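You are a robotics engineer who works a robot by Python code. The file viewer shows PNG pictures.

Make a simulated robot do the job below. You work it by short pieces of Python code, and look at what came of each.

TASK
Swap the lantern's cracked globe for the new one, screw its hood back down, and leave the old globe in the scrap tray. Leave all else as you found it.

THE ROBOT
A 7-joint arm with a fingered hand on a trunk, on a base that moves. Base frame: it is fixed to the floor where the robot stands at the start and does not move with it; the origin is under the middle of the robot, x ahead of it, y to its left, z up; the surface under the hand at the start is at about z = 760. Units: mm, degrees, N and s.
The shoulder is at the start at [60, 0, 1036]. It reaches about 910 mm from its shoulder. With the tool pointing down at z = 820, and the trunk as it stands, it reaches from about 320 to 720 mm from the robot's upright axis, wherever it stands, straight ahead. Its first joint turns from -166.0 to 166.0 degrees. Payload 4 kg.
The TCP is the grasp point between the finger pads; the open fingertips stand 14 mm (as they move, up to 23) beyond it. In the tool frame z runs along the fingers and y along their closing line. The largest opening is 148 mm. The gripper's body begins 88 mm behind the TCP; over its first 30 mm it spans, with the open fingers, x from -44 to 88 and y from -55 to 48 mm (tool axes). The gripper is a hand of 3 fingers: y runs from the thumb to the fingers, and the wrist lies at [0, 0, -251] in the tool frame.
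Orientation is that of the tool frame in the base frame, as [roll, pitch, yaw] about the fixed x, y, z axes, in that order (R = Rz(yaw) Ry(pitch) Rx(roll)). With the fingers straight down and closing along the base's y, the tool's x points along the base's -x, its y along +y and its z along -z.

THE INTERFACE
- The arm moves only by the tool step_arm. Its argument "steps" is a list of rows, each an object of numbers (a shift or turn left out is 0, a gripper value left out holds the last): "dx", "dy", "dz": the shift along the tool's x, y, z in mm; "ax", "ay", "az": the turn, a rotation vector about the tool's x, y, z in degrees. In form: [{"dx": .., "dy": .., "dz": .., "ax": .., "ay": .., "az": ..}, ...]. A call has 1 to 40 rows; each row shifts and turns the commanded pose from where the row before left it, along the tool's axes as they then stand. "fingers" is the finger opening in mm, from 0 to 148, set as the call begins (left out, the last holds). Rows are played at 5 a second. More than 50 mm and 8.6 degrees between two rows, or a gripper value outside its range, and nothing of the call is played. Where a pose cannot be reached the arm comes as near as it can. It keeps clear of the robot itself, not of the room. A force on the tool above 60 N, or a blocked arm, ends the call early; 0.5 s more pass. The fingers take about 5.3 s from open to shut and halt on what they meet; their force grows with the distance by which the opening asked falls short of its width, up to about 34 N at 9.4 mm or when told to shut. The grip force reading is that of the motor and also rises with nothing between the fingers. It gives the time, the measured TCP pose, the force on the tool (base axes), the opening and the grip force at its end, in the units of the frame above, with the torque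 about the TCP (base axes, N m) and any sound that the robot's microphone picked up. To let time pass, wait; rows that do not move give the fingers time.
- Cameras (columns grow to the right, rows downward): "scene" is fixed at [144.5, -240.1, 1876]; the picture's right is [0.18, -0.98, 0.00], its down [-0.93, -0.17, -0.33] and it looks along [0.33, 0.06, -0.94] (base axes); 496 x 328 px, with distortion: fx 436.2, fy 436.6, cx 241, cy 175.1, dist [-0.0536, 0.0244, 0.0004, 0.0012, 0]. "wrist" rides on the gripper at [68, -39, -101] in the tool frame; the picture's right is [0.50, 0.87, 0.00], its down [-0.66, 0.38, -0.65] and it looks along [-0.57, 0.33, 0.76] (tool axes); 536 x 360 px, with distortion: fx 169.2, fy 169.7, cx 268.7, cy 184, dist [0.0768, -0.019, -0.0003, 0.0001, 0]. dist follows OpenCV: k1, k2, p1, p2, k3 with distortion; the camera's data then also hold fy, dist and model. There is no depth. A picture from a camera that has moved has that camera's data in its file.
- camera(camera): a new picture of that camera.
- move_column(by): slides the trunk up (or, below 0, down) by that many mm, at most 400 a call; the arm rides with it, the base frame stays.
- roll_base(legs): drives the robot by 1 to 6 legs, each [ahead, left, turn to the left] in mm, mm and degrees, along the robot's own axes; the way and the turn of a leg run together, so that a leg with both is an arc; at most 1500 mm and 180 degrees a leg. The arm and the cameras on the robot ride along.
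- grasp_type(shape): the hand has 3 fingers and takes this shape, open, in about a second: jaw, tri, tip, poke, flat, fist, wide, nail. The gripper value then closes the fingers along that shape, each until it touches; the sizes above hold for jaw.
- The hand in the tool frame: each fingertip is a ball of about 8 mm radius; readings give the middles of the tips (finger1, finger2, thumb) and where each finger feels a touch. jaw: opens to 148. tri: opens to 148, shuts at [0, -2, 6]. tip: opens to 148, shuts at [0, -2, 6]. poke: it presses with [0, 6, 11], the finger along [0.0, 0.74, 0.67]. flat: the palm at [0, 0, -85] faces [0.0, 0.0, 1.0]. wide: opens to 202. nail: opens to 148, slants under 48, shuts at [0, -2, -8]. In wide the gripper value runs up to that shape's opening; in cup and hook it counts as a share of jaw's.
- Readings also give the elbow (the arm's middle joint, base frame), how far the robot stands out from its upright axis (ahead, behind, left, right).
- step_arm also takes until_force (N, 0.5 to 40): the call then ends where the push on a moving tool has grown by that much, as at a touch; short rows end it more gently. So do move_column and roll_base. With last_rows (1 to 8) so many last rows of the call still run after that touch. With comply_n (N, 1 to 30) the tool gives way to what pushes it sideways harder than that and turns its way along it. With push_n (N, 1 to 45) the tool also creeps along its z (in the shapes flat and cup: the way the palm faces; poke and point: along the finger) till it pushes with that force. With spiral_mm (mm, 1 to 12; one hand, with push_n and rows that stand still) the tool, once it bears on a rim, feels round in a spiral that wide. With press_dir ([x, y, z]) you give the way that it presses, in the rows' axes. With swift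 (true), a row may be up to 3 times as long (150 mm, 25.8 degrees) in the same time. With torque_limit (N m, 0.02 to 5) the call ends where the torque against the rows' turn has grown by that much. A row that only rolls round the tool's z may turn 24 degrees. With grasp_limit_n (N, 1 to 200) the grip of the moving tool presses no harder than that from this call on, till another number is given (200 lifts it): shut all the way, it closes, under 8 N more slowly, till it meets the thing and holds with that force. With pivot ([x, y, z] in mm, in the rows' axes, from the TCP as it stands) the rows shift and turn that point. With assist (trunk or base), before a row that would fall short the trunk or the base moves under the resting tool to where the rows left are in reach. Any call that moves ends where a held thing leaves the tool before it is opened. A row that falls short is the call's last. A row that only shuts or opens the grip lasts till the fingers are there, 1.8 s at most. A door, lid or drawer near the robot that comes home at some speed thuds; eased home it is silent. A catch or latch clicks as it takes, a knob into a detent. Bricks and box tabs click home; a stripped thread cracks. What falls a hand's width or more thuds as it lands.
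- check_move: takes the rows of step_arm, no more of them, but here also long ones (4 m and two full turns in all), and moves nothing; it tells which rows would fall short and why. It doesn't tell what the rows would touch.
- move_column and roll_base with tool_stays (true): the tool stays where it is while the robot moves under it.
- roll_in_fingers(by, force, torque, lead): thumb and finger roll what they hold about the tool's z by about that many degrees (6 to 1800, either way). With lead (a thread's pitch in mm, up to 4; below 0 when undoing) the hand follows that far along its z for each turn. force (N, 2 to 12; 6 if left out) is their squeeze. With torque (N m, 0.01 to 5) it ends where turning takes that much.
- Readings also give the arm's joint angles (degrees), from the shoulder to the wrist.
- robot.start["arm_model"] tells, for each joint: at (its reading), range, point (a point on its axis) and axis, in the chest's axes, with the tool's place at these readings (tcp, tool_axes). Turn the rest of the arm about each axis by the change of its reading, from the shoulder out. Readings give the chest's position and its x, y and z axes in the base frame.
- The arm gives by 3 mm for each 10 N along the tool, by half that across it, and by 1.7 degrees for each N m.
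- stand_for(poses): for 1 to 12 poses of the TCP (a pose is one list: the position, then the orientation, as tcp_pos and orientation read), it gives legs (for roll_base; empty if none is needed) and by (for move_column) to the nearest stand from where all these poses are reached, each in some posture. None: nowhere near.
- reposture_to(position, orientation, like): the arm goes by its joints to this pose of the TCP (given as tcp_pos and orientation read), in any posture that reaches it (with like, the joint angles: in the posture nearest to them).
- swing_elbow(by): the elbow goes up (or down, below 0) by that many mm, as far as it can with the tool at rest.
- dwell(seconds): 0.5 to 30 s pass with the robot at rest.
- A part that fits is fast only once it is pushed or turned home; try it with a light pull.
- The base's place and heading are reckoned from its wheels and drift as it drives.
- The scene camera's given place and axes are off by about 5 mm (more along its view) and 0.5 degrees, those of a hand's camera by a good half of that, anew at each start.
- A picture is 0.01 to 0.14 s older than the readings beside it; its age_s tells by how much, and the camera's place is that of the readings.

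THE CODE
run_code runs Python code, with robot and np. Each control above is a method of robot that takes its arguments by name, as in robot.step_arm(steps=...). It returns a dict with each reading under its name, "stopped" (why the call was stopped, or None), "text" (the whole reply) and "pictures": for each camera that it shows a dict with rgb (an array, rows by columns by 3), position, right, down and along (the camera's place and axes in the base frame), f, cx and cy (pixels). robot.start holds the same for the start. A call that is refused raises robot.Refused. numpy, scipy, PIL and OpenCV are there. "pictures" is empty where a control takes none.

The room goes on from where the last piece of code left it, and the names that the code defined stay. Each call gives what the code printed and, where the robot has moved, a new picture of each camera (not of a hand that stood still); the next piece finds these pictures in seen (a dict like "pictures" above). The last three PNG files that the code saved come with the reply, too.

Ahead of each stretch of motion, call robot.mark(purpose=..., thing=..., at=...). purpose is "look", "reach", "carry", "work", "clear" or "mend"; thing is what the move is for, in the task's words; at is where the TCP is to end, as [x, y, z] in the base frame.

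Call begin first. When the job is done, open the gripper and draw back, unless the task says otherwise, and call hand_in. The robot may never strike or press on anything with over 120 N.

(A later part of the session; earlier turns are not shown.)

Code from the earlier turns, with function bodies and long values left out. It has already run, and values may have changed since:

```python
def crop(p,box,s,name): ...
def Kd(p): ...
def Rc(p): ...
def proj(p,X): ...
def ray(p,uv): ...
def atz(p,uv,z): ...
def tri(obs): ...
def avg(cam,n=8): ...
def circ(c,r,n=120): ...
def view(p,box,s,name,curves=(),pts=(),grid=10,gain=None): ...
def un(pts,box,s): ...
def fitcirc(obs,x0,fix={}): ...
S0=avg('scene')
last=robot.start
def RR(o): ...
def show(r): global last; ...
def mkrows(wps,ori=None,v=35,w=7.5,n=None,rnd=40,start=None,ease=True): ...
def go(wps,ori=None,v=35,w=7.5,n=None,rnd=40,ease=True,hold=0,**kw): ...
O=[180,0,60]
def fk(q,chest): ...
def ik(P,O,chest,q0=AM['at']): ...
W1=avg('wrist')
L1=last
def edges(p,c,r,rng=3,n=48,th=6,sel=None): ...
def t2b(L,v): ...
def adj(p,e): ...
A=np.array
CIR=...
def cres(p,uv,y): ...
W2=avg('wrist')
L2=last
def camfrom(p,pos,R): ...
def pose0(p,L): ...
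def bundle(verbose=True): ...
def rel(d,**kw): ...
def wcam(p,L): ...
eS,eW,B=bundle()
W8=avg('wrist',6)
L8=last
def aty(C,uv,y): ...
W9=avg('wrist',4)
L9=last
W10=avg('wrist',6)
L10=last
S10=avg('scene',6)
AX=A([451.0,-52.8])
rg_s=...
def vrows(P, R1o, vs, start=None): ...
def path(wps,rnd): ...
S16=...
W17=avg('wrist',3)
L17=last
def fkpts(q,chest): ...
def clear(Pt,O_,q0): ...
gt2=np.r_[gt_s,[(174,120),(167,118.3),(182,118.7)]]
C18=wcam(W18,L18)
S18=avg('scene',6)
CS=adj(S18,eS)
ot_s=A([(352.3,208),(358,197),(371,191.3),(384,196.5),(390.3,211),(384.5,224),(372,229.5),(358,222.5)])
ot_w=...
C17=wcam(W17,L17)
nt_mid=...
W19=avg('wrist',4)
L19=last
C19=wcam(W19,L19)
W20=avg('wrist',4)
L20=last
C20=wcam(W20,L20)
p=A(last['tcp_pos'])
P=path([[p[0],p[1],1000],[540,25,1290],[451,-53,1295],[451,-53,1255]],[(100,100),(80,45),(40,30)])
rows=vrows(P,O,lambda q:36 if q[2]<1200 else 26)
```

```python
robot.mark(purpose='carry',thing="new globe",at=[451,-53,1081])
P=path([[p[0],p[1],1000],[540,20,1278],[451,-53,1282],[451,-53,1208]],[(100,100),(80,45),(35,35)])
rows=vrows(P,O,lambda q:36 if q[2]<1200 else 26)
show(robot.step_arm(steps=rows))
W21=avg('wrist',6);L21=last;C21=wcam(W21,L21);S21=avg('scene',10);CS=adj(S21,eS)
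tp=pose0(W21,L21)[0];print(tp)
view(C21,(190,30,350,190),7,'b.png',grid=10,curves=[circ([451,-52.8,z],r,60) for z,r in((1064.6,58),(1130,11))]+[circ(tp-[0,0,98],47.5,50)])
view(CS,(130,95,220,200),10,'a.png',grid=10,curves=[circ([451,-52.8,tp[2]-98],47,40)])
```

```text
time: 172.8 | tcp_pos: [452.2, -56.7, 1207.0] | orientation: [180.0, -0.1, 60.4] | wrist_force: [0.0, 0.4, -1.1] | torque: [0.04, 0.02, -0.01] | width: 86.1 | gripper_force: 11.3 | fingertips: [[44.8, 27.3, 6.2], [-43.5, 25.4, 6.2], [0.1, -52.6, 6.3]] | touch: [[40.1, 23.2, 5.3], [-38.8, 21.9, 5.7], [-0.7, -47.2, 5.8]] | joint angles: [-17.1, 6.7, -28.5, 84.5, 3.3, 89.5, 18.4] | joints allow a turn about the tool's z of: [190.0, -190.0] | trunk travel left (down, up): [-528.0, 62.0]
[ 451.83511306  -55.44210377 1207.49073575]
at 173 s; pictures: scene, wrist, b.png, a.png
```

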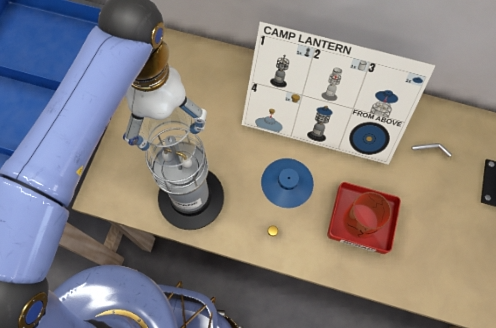

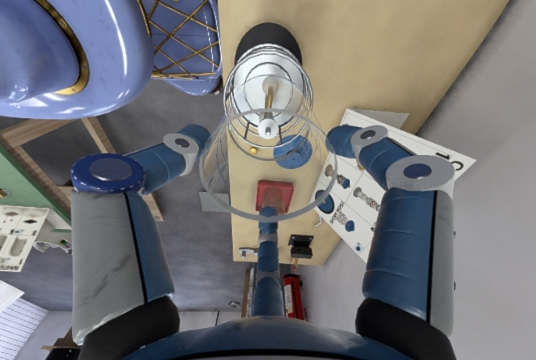

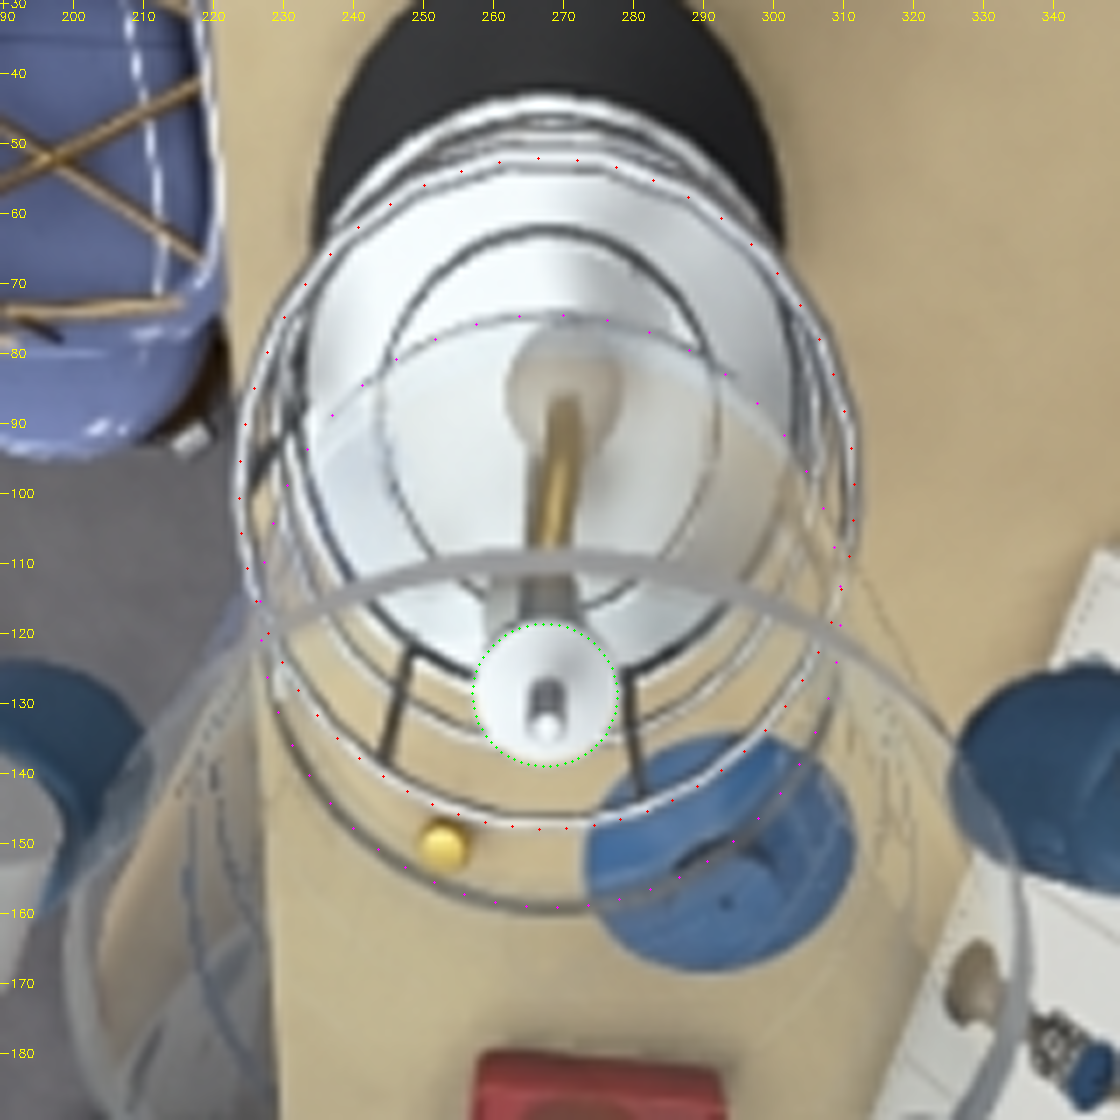

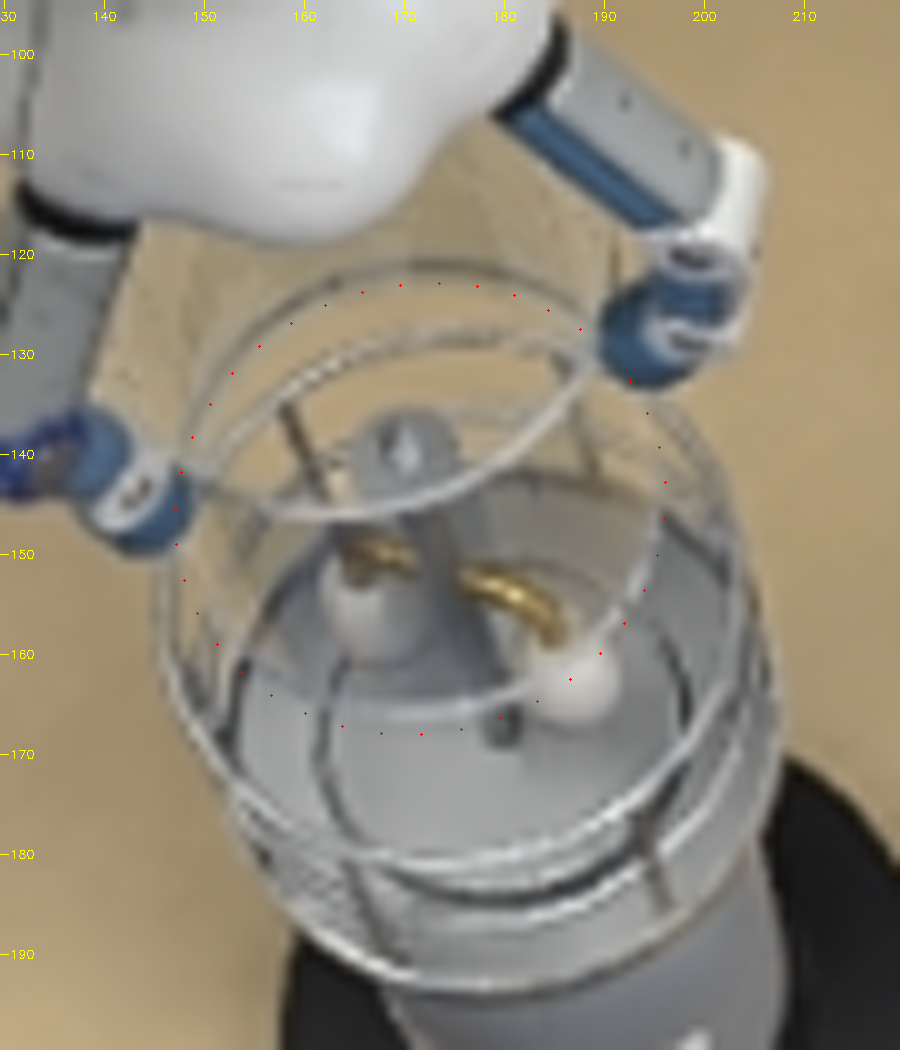

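```python
nb_s=A([(172,121),(160,124.2),(152,131.3),(183,124),(195.7,143),(193.3,153),(182,163.5),(170,165.7),(160,163.7)])
nb_w=A([(270,75.5),(250,79.7),(290,82),(268,158.8),(250,154.6),(236.4,143.7),(229.5,130),(285,155),(300,142.5),(306.5,128)])
print('both',fitcirc([(CS,nb_s),(C21,nb_w)],[451,-55,1109,46]))
for z in (1109,1112,1115): print(z,fitcirc([(CS,nb_s)],[451,-55,z,46],{2:z}),fitcirc([(C21,nb_w)],[451,-55,z,46],{2:z}))
rg21=A([(268,52),(250,56),(286,57.5),(236.5,66),(300,68),(224,98),(311.7,99),(229,123),(306.5,123),(244,139),(290,141),(268,147)])
print('ring',fitcirc([(CS,rg_s),(C21,rg21)],[451,-53,1065,58]),fitcirc([(C21,rg21)],[451,-53,1065,58],{2:1064.6}),fitcirc([(CS,rg_s)],[451,-53,1065,58],{2:1064.6}))
print('inner',fitcirc([(adj(S16,eS),A([(161.5,169),(164,161),(183,150.5),(192,155),(198,165),(163,177),(178,184.3),(188,182),(196,175)])),(C21,A([(268,62.3),(252,69),(284,70),(244,88),(292,88),(249,105),(286,106),(274,116)]))],[451,-53,990,38]))
```

```text
both (array([ 451.6,  -53.3, 1115.3,   45.5]), np.float64(0.46))
1109 (array([ 454.8,  -51.7, 1109. ,   46.7]), np.float64(0.29)) (array([ 451.3,  -55.6, 1109. ,   46.8]), np.float64(0.26))
1112 (array([ 453.6,  -52.4, 1112. ,   46.5]), np.float64(0.29)) (array([ 451.3,  -54.4, 1112. ,   46.1]), np.float64(0.26))
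1115 (array([ 452.4,  -53.2, 1115. ,   46.3]), np.float64(0.29)) (array([ 451.3,  -53.3, 1115. ,   45.3]), np.float64(0.26))
ring (array([ 451.1,  -52.5, 1064.4,   57.7]), np.float64(0.32)) (array([ 451. ,  -52.4, 1064.6,   57.6]), np.float64(0.42)) (array([ 451. ,  -52.6, 1064.6,   57.6]), np.float64(0.2))
inner (array([451.2, -51.7, 984.1,  39.7]), np.float64(0.44))
at 173 s; pictures: none, as the robot has not moved
```

```python
p=A(last['tcp_pos'])+[-.4,1.6,0]
P=path([[p[0],p[1],1190],[p[0],p[1],1088]],[(8,8)])
rows=vrows(P,O,lambda q:10)
show(robot.step_arm(steps=rows,until_force=3))
W22=avg('wrist',6);L22=last;C22=wcam(W22,L22);S22=avg('scene',10);CS=adj(S22,eS)
tp=pose0(W22,L22)[0];print(tp)
view(C22,(170,40,370,260),5.5,'b.png',grid=10,curves=[circ([451,-52.8,z],r,60) for z,r in((1064.6,58),(1130,11))])
view(CS,(130,115,220,205),10,'a.png',grid=10)
```

```text
time: 178.0 | tcp_pos: [451.0, -52.0, 1087.0] | orientation: [-179.9, -0.1, 59.9] | wrist_force: [1.0, 0.1, -2.0] | torque: [-0.01, -0.01, -0.01] | width: 86.1 | gripper_force: 12.2 | fingertips: [[45.5, 25.5, 5.2], [-43.5, 25.4, 6.2], [0.1, -52.6, 6.3]] | touch: [[39.9, 24.6, 6.5], [-37.5, 22.1, 5.7], [-0.6, -47.1, 5.5]] | joint angles: [-16.8, 8.2, -27.2, 104.0, 4.2, 68.8, 18.4] | joints allow a turn about the tool's z of: [160.0, -190.0] | trunk travel left (down, up): [-528.0, 62.0]
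[ 450.76683942  -52.34926646 1087.90651702]
at 178 s; pictures: scene, wrist, b.png, a.png
```

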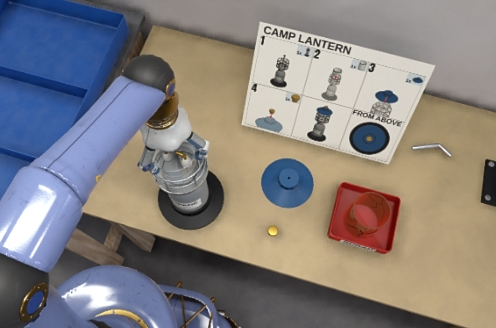

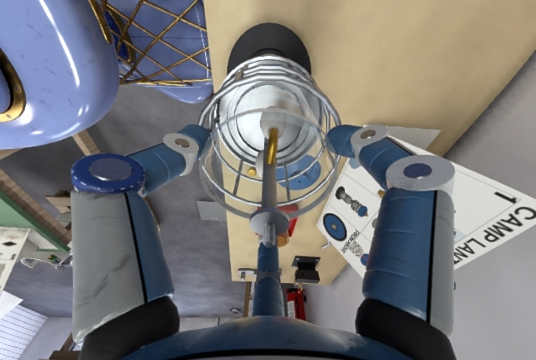

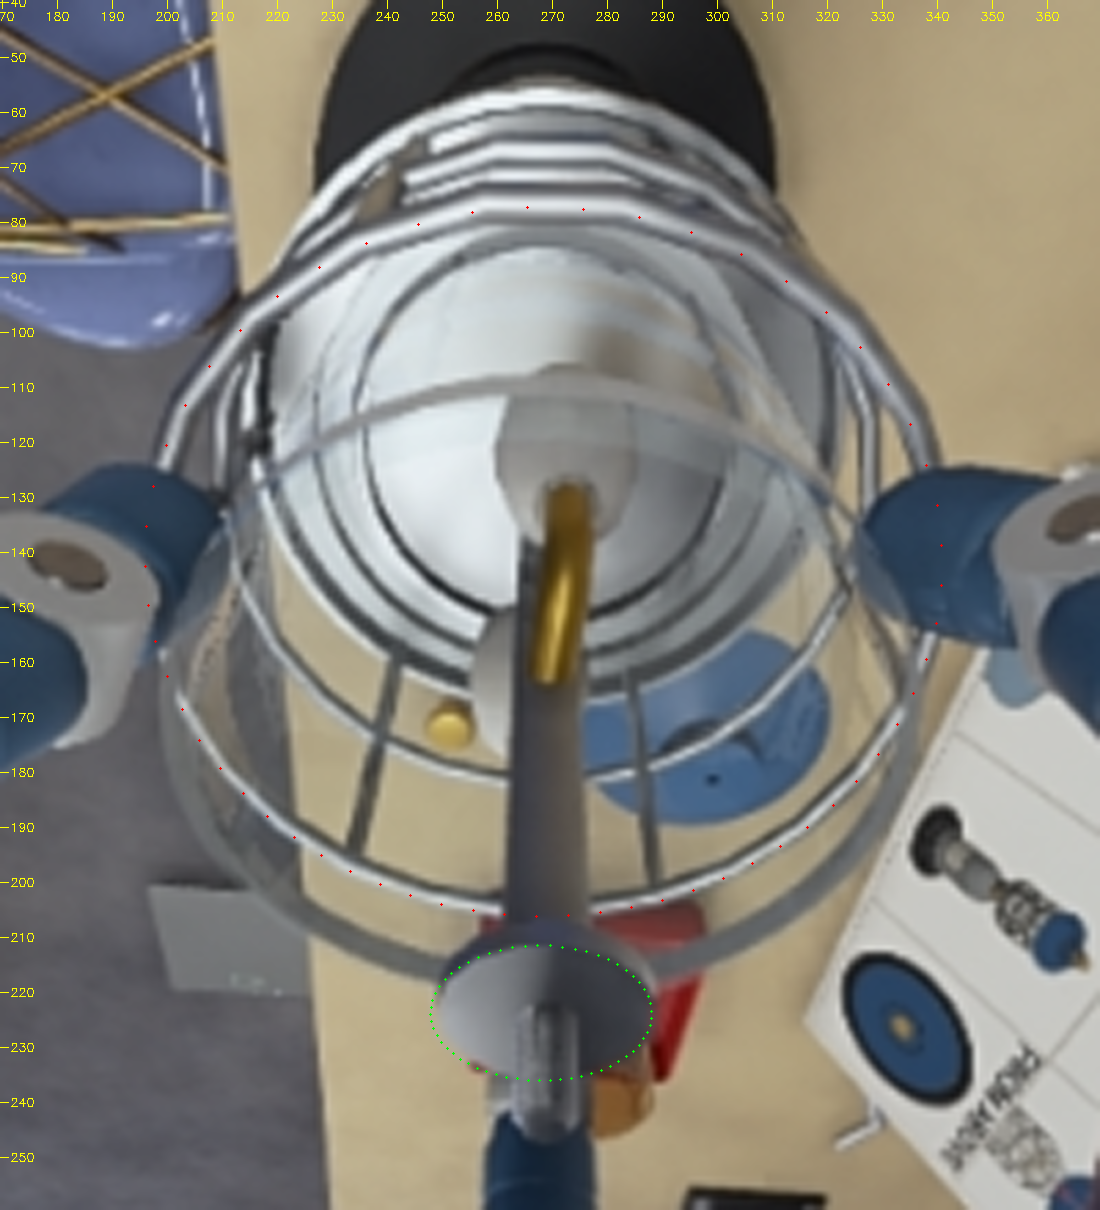

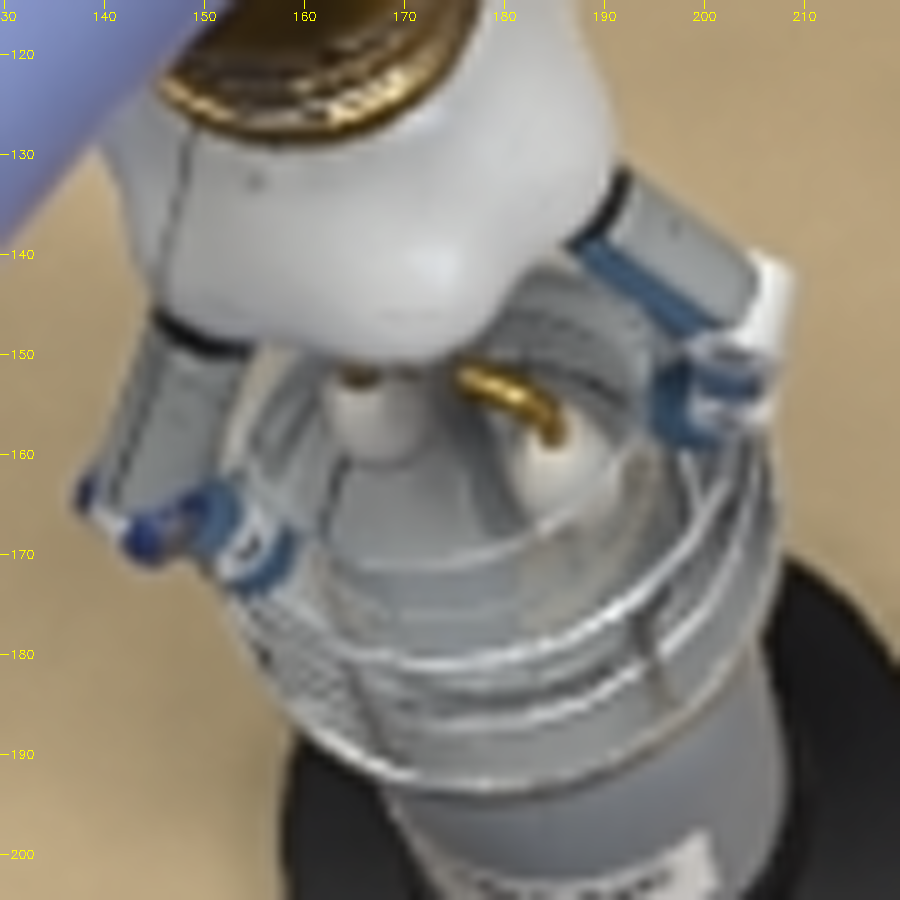

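```python
show(robot.step_arm(steps=[{'dz':1}]*14,until_force=2.5))
W23=avg('wrist',6);L23=last;C23=wcam(W23,L23);S23=avg('scene',10);CS=adj(S23,eS)
tp=pose0(W23,L23)[0];print(tp)
view(C23,(170,40,370,260),5.5,'b.png',grid=10,curves=[circ([451,-52.8,z],r,60) for z,r in((1064.6,58),(1130,11))])
view(CS,(130,115,220,205),10,'a.png',grid=10)
```

```text
time: 180.4 | tcp_pos: [451.3, -53.4, 1081.3] | orientation: [-180.0, -0.1, 59.9] | wrist_force: [-0.5, -0.5, -0.9] | torque: [0.01, 0.04, -0.01] | width: 86.1 | gripper_force: 11.2 | fingertips: [[45.5, 25.5, 5.2], [-42.9, 24.5, 4.8], [0.1, -52.6, 6.3]] | touch: [[40.3, 23.6, 5.1], [-37.8, 22.0, 5.1], [-0.9, -47.3, 6.5]] | joint angles: [-16.7, 8.7, -27.1, 104.5, 4.3, 67.8, 18.3] | joints allow a turn about the tool's z of: [160.0, -190.0] | trunk travel left (down, up): [-529.0, 61.0] | stopped in row 9: the force on the tool changed by as much as was asked; the commanded pose now lies on the row's line, as far along as the tool got
[ 451.54308902  -53.49353583 1081.54073575]
at 180 s; pictures: scene, wrist, b.png, a.png
```

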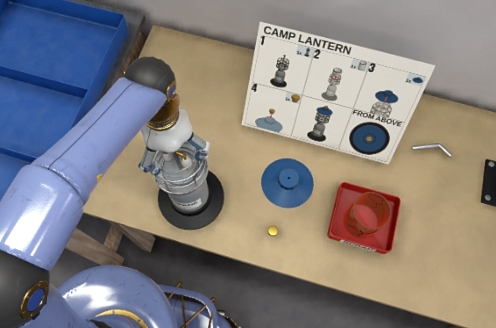

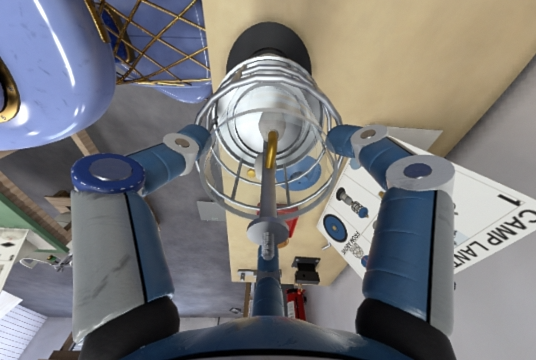

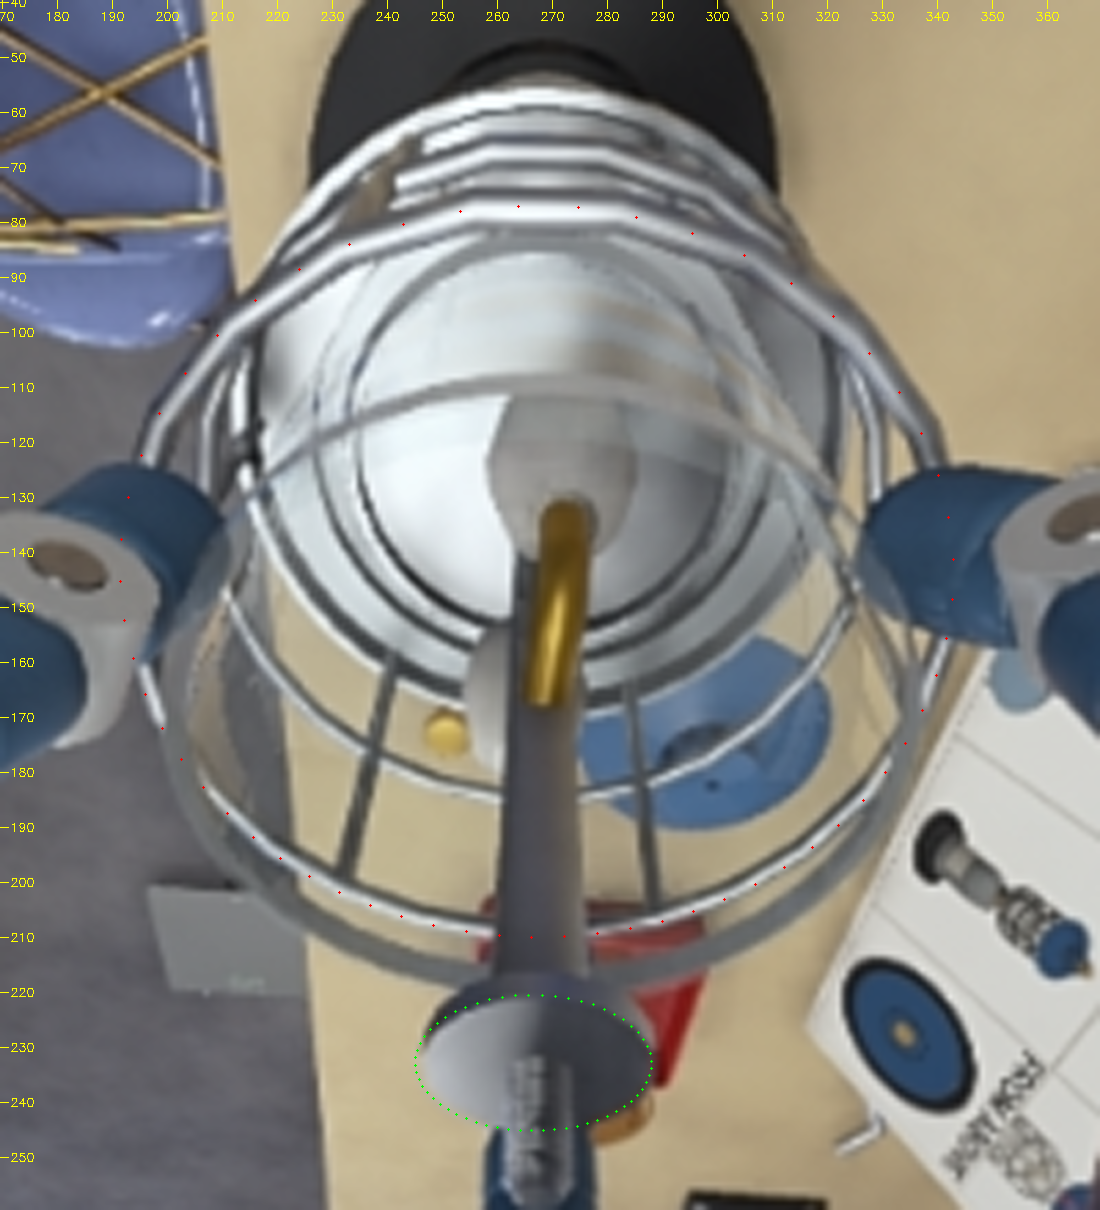

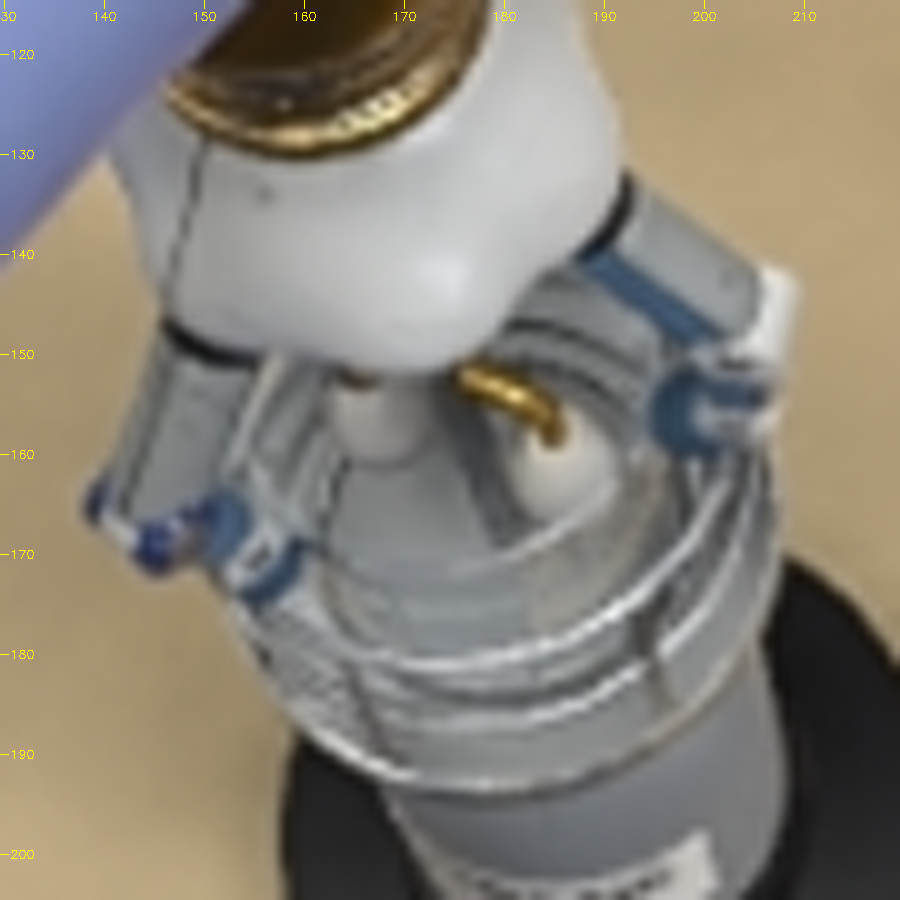

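```python
q0=list(last['joint angles'])
for j3 in (-23,-28,-33):
    q0[2]=j3;print(clear([540,-297,798],O,q0))
robot.mark(purpose='clear',thing="new globe",at=[451,-53,1190])
show(robot.step_arm(steps=[{'dz':0}],fingers=101))
W24=avg('wrist',4);L24=last;C24=wcam(W24,L24)
view(C24,(170,40,370,260),5,'b.png',grid=10)
```

```text
(array([ 18.,  60., -23.,  76.,  26.,  49., -18.]), np.float64(0.0), np.float64(126.0), np.float64(114.0))
(array([ 15.,  61., -28.,  76.,  32.,  51., -21.]), np.float64(0.0), np.float64(114.0), np.float64(114.0))
(array([ 12.,  62., -33.,  76.,  37.,  52., -24.]), np.float64(0.0), np.float64(102.0), np.float64(114.0))
time: 181.5 | tcp_pos: [451.3, -53.3, 1081.0] | orientation: [-180.0, -0.2, 59.9] | wrist_force: [-0.1, -0.2, 0.0] | mean force: [-0.02, 0.01, 0.26] | torque: [0.01, 0.0, 0.0] | width: 98.3 | gripper_force: 0.1 | fingertips: [[50.8, 28.5, 6.3], [-50.3, 28.9, 5.8], [-0.5, -58.5, 6.1]] | joint angles: [-16.7, 8.7, -27.1, 104.6, 4.4, 67.7, 18.2] | joints allow a turn about the tool's z of: [160.0, -190.0] | trunk travel left (down, up): [-529.0, 61.0]
at 182 s; pictures: scene, wrist, b.png
```

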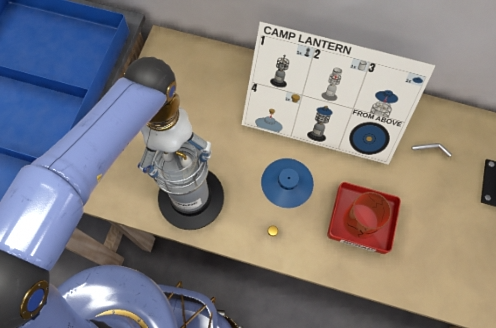

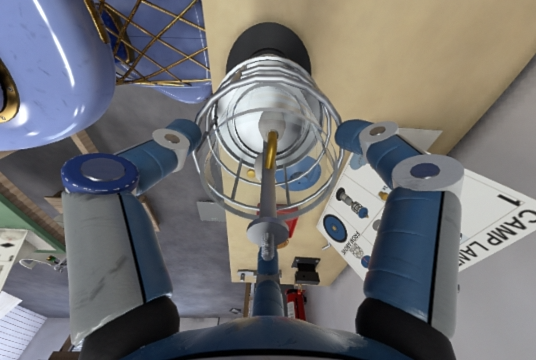

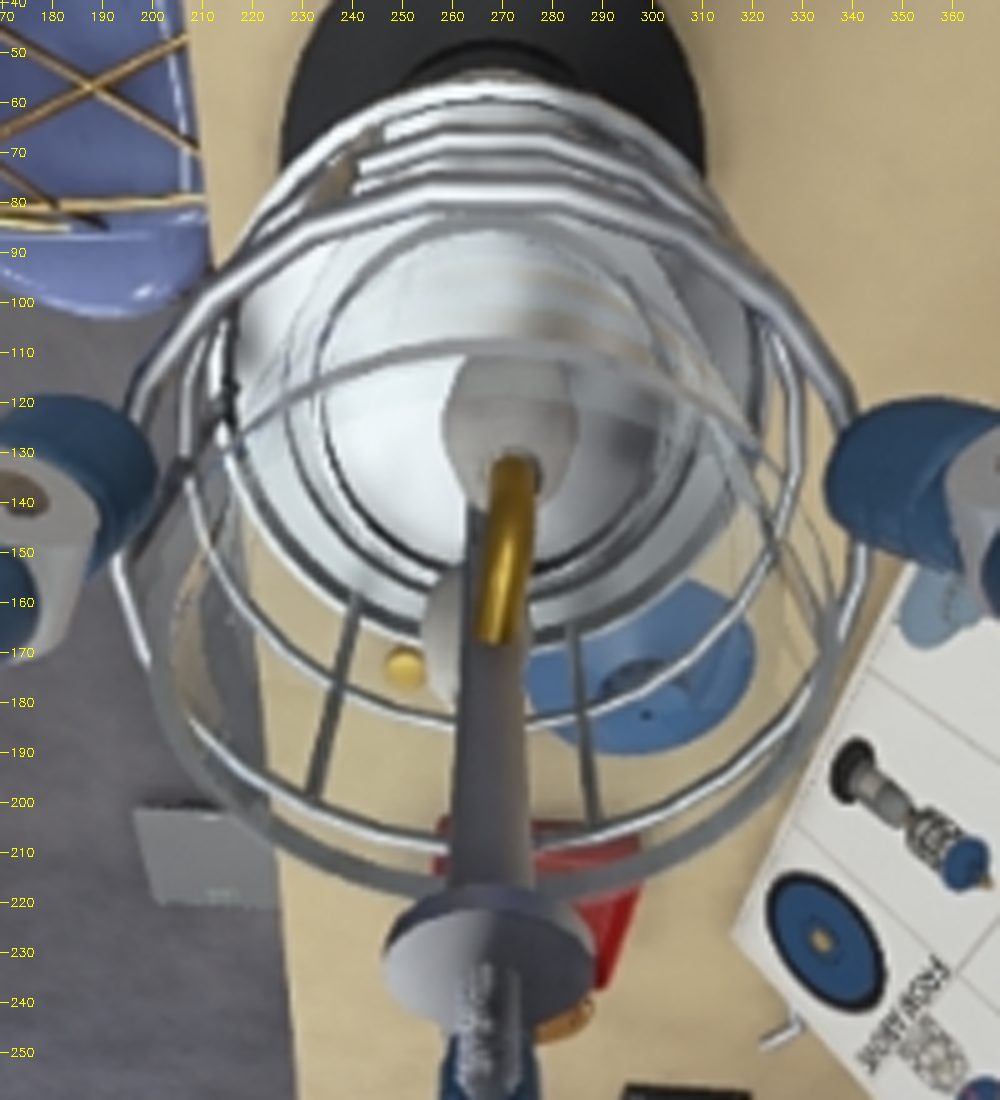

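```python
p=A(last['tcp_pos'])
robot.mark(purpose='reach',thing="hood",at=[540,-297,798])
P=path([[p[0],p[1],1205],[539,-295,1190],[539,-295,850]],[(45,60),(110,130)])
rows=vrows(P,O,lambda q:16 if (q[1]>-70 and q[2]<1110) else 42)
show(robot.step_arm(steps=rows));print(last['elbow'])
W25=avg('wrist',6);L25=last;C25=wcam(W25,L25);tp=pose0(W25,L25)[0]
E=edges(C25,[540,-297,761],71,3,n=64,sel=lambda q:q[1]<112 or q[1]>168);c=fitcirc([(C25,E)],[540,-297,761,71],{3:71});print(c,tp)
view(C25,(180,30,360,200),6,'b.png',grid=10,pts=E,curves=[circ([c[0][0],c[0][1],c[0][2]+40.3],26,50)])
```

```text
time: 186.2 | tcp_pos: [538.1, -294.9, 852.1] | orientation: [-179.8, 0.0, 59.9] | wrist_force: [-0.4, -0.4, -0.3] | torque: [-0.04, 0.01, 0.0] | width: 98.6 | gripper_force: 0.1 | fingertips: [[50.8, 28.5, 6.3], [-50.3, 28.9, 5.8], [-0.5, -58.5, 6.1]] | joint angles: [16.6, 54.2, -25.1, 76.9, 24.9, 54.4, -17.0] | joints allow a turn about the tool's z of: [210.0, -200.0] | trunk travel left (down, up): [-529.0, 61.0]
[334.8, -96.8, 1266.1]
(array([ 541. , -297.8,  760.2,   71. ]), np.float64(0.14)) [ 538.14624971 -294.73136899  851.43171636]
at 186 s; pictures: scene, wrist, b.png
```

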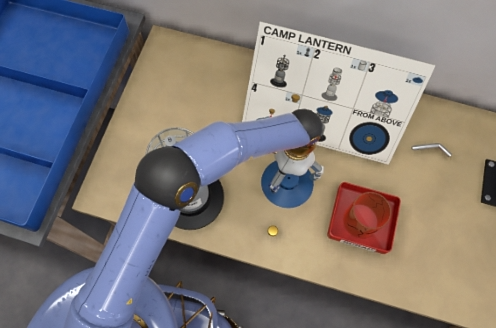

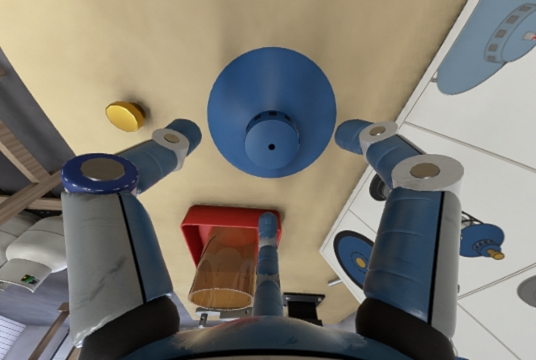

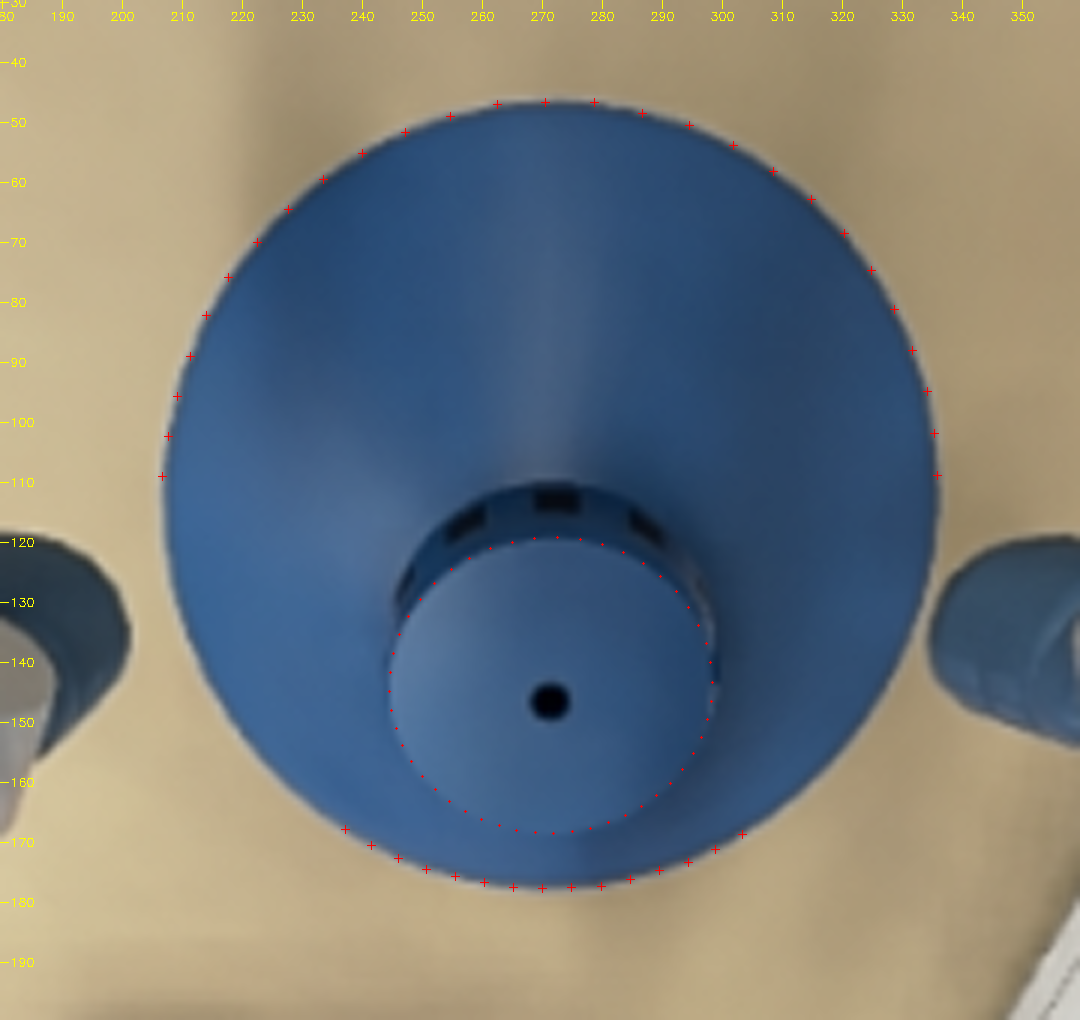

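```python
d=c[0][:3]+[0,0,38.4]-tp;print(d)
go([A(last['tcp_pos'])+d],O,v=15,fingers=66)
W26=avg('wrist',3);L26=last;C26=wcam(W26,L26);tp=pose0(W26,L26)[0]
E=edges(C26,[541,-297.8,760.2],71,3,n=64,sel=lambda q:q[1]<125 or (q[1]>178 and abs(q[0]-268)>22));c=fitcirc([(C26,E)],[540,-297,761,71],{3:71});print(c,tp)
d=c[0][:3]+[0,0,38.4]-tp;print(d)
if np.linalg.norm(d)<4:
    rel(d*(np.abs(d)>.5),n=1,hold=3,fingers=0,grasp_limit_n=15)
    W27=avg('wrist',4);L27=last;C27=wcam(W27,L27)
    view(C27,(195,105,345,225),7,'b.png',grid=5)
```

```text
[  2.85375029  -3.06863101 -52.83171636]
time: 187.8 | tcp_pos: [540.7, -299.1, 796.9] | orientation: [-179.8, 0.0, 59.9] | wrist_force: [0.1, -0.9, -0.2] | torque: [-0.02, 0.04, -0.02] | width: 63.7 | gripper_force: 0.0 | fingertips: [[35.0, 20.1, 6.7], [-34.2, 20.0, 5.6], [-0.2, -39.6, 6.2]] | joint angles: [18.3, 60.3, -23.0, 75.0, 26.2, 49.9, -17.7] | joints allow a turn about the tool's z of: [210.0, -200.0] | trunk travel left (down, up): [-529.0, 61.0]
(array([ 540.7, -297.4,  760.1,   71. ]), np.float64(0.14)) [ 540.24624971 -298.28136899  797.08171636]
[0.45375029 0.88136899 1.41828364]
time: 189.0 | tcp_pos: [541.3, -298.1, 798.6] | orientation: [-179.9, 0.0, 59.9] | wrist_force: [-0.6, 0.4, -0.8] | mean force: [-0.3, -0.02, -0.03] | torque: [0.0, -0.02, 0.0] | width: 48.4 | gripper_force: 14.7 | fingertips: [[29.9, 17.2, 5.6], [-27.8, 17.0, 5.7], [-0.2, -30.2, 5.8]] | touch: [[24.0, 14.1, 5.7], [-23.4, 13.3, 6.0], [0.6, -24.7, 6.4]] | joint angles: [18.1, 60.1, -23.0, 75.0, 26.2, 50.1, -17.5] | joints allow a turn about the tool's z of: [210.0, -200.0] | trunk travel left (down, up): [-529.0, 61.0]
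at 189 s; pictures: scene, wrist, b.png
```

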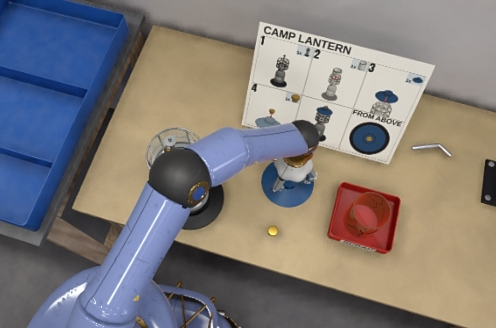

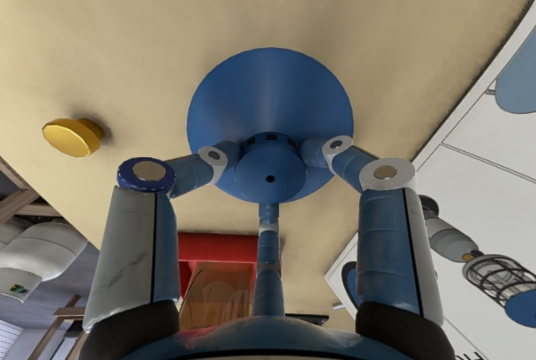

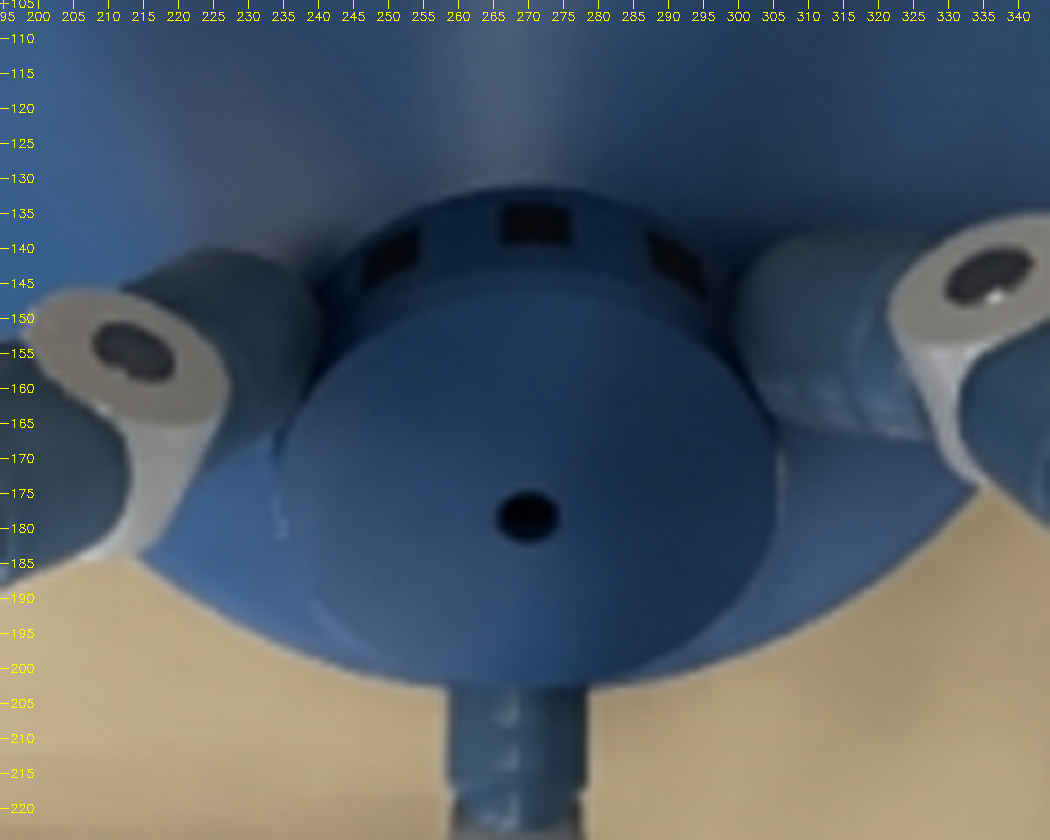

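```python
p=A(last['tcp_pos'])
robot.mark(purpose='carry',thing="hood",at=[451,-53,1132])
P=path([[p[0],p[1],1225],[451,-54.5,1238],[451,-54.5,1150]],[(110,80),(50,35)])
rows=vrows(P,O,lambda q:16 if (q[1]>-70 and q[2]<1200) else 40)
ck=robot.check_move(steps=rows)['text'];print(ck)
if ck.startswith('every'):
    show(robot.step_arm(steps=rows))
    W28=avg('wrist',6);L28=last;C28=wcam(W28,L28);S28=avg('scene',10);CS=adj(S28,eS);tp=pose0(W28,L28)[0]
    sel=lambda q:q[1]>152 or q[0]>200
    for S,z in((S0,1093.4),(S10,1093.4),(S28,tp[2]-38.4)):
        C=adj(S,eS);E=edges(C,[451,-53,z],71,2.5,n=90,sel=sel);c=fitcirc([(C,E)],[451,-53,z,71],{2:z,3:71});E=E[np.abs(cres(C,E,c[0]))<.6];print(fitcirc([(C,E)],[451,-53,z,71],{2:z,3:71}),len(E))
    print(tp)
    view(C28,(245,155,295,200),18,'b.png',grid=5)
    view(CS,(125,100,220,200),10,'a.png',grid=10,pts=E)
```

```text
every row is in reach
fingertips at the last pose, as now bent (base frame): [[478.0, -37.0, 1144.0], [450.0, -86.0, 1144.0], [423.0, -38.0, 1144.0]]
time: 194.2 | tcp_pos: [449.0, -53.3, 1151.0] | orientation: [179.9, 0.0, 60.1] | wrist_force: [-0.2, -0.4, -0.4] | torque: [0.01, -0.01, 0.0] | width: 48.5 | gripper_force: 14.4 | fingertips: [[27.7, 16.5, 4.9], [-28.9, 16.6, 6.4], [1.1, -31.2, 5.4]] | touch: [[23.4, 13.6, 6.3], [-24.1, 13.7, 5.9], [-0.2, -25.9, 5.8]] | joint angles: [-17.0, 6.0, -27.0, 95.3, 2.7, 79.2, 19.6] | joints allow a turn about the tool's z of: [150.0, -190.0] | trunk travel left (down, up): [-529.0, 61.0]
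(array([ 451. ,  -52.7, 1093.4,   71. ]), np.float64(0.23)) 40
(array([ 451.5,  -52.9, 1093.4,   71. ]), np.float64(0.28)) 36
(array([ 449.8,  -55. , 1112.8,   71. ]), np.float64(0.37)) 38
[ 449.4123195   -52.86369488 1151.23437262]
at 194 s; pictures: scene, wrist, b.png, a.png
```

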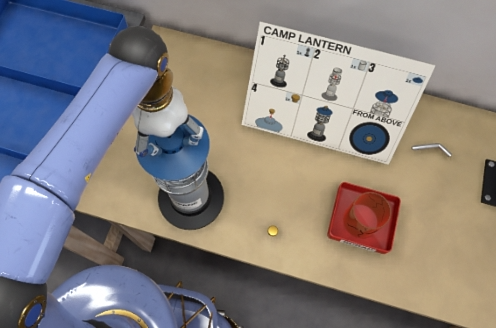

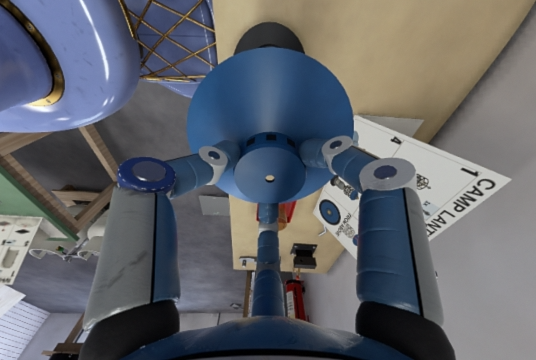

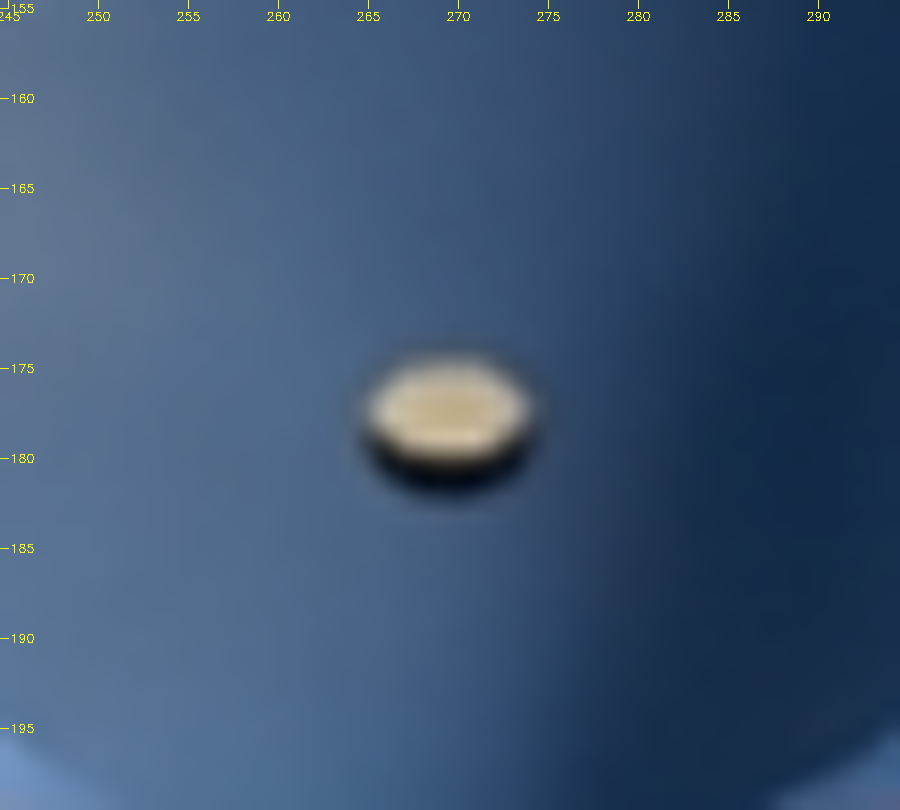

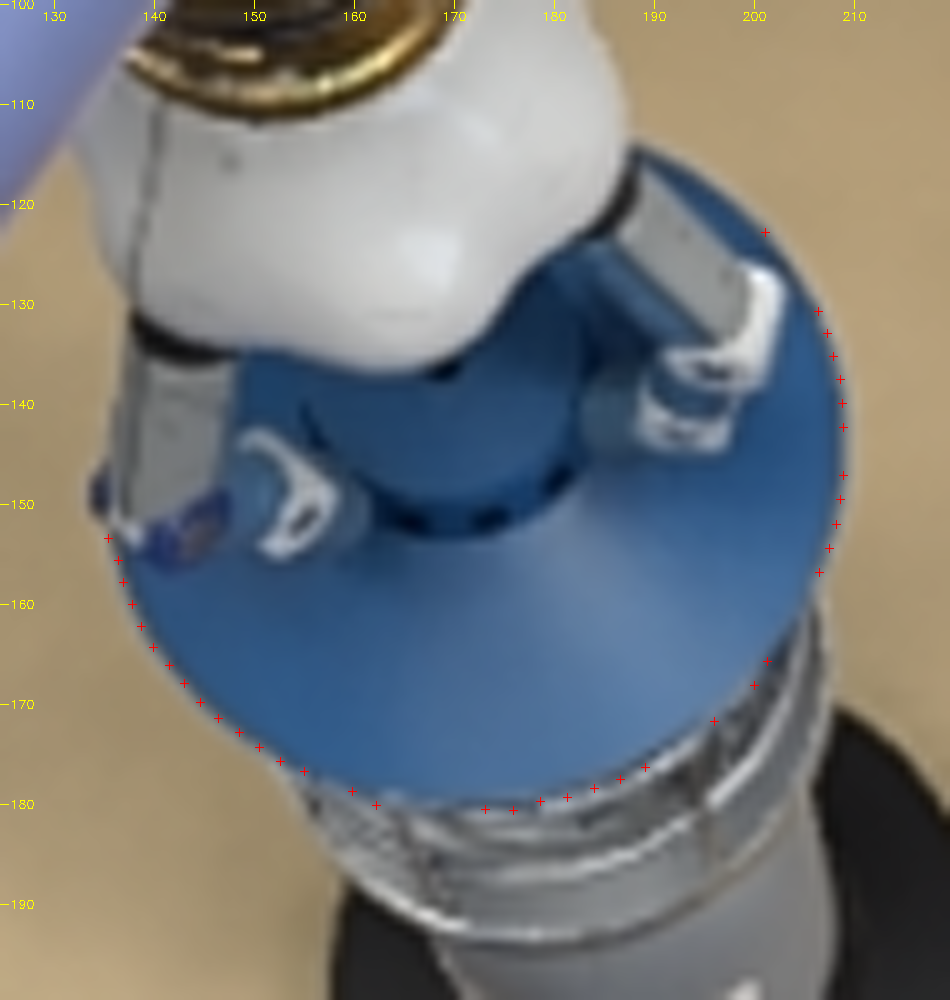

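```python
def blue(p):
    q=dict(p);a=p['rgb'].astype(float);b=np.clip((a[...,2]-a[...,0])*2+100,0,255);q['rgb']=np.dstack([b]*3);return q
for S,z in((S0,1093.4),(S10,1093.4),(S28,tp[2]-38.4)):
    C=adj(S,eS);E=edges(blue(C),[451,-53,z],71,2.5,n=120,sel=lambda q:q[1]>160 or (q[0]>200 and q[1]>140));c=fitcirc([(C,E)],[451,-53,z,71],{2:z,3:71});E=E[np.abs(cres(C,E,c[0]))<.6];print('rim',fitcirc([(C,E)],[451,-53,z,71],{2:z,3:71}),fitcirc([(C,E)],[451,-53,z,71],{2:z}),len(E))
# wrist camera pose against the fixed background, from feature matches with the earlier pictures
for W,L in((W10,L10),(W27,L27),(W28,L28)):
    C=wcam(W,L);t=pose0(W,L)[0];E=edges(C,t-[0,0,38.4],71,3,n=64,sel=lambda q:(q[1]<125 and not(q[0]<225 and q[1]<110)) or (q[1]>178 and abs(q[0]-268)>30));c=fitcirc([(C,E)],[*(t-[0,0,38.4]),71],{3:71})
    print('hood in hand',(c[0][:3]-t).round(1),c[1],t.round(1),L['orientation'])
for W,L in((W1,L1),(W2,L2),(W8,L8),(W9,L9),(W10,L10),(W28,L28)):
    C=wcam(W,L);E=edges(C,B['base'],88.1,2.5,n=120,sel=lambda q:q[1]<44);print('foot',fitcirc([(C,E)],B['base'],{2:766.2,3:88.1}),pose0(W,L)[0].round(1))
view(adj(S10,eS),(150,125,190,165),22,'a.png',grid=5,curves=[circ([451,-52.8,1117.4],28.2,50),circ([451,-52.8,1133.7],3.5,20)])
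view(adj(S28,eS),(150,125,190,165),22,'b.png',grid=5,curves=[circ([451,-52.8,1117.4+19.4],28.2,50),circ([451,-52.8,1133.7+19.4],3.5,20)])
```

```text
rim (array([ 451.2,  -52.7, 1093.4,   71. ]), np.float64(0.16)) (array([ 451. ,  -52.8, 1093.4,   70.8]), np.float64(0.16)) 58
rim (array([ 451.8,  -53. , 1093.4,   71. ]), np.float64(0.18)) (array([ 451.3,  -53.2, 1093.4,   70.6]), np.float64(0.16)) 58
rim (array([ 450.7,  -54.4, 1112.8,   71. ]), np.float64(0.15)) (array([ 450. ,  -54.7, 1112.8,   70.4]), np.float64(0.11)) 53
hood in hand [  1.   -0.4 -38.6] 0.72 [ 451.2  -52.7 1132.4] [-180.0, -0.2, 60.1]
hood in hand [  1.2  -0.6 -38.6] 0.27 [ 541.4 -297.7  799. ] [-179.9, 0.0, 59.9]
hood in hand [  1.   -0.4 -37.7] 0.85 [ 449.4  -52.9 1151.2] [179.9, 0.0, 60.1]
foot (array([450.3, -52.7, 766.2,  88.1]), np.float64(0.11)) [ 444.   -51.  1200.6]
foot (array([451.2, -54.5, 766.2,  88.1]), np.float64(0.11)) [ 449.1  -53.6 1154.8]
foot (array([451.2, -51.8, 766.2,  88.1]), np.float64(0.14)) [ 450.5  -49.5 1164.7]
foot (array([451.8, -52.2, 766.2,  88.1]), np.float64(0.12)) [ 452.1  -52.2 1132.9]
foot (array([452.7, -52.9, 766.2,  88.1]), np.float64(0.13)) [ 451.2  -52.7 1132.4]
foot (array([450.8, -51.4, 766.2,  88.1]), np.float64(0.1)) [ 449.4  -52.9 1151.2]
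at 194 s; pictures: a.png, b.png
```

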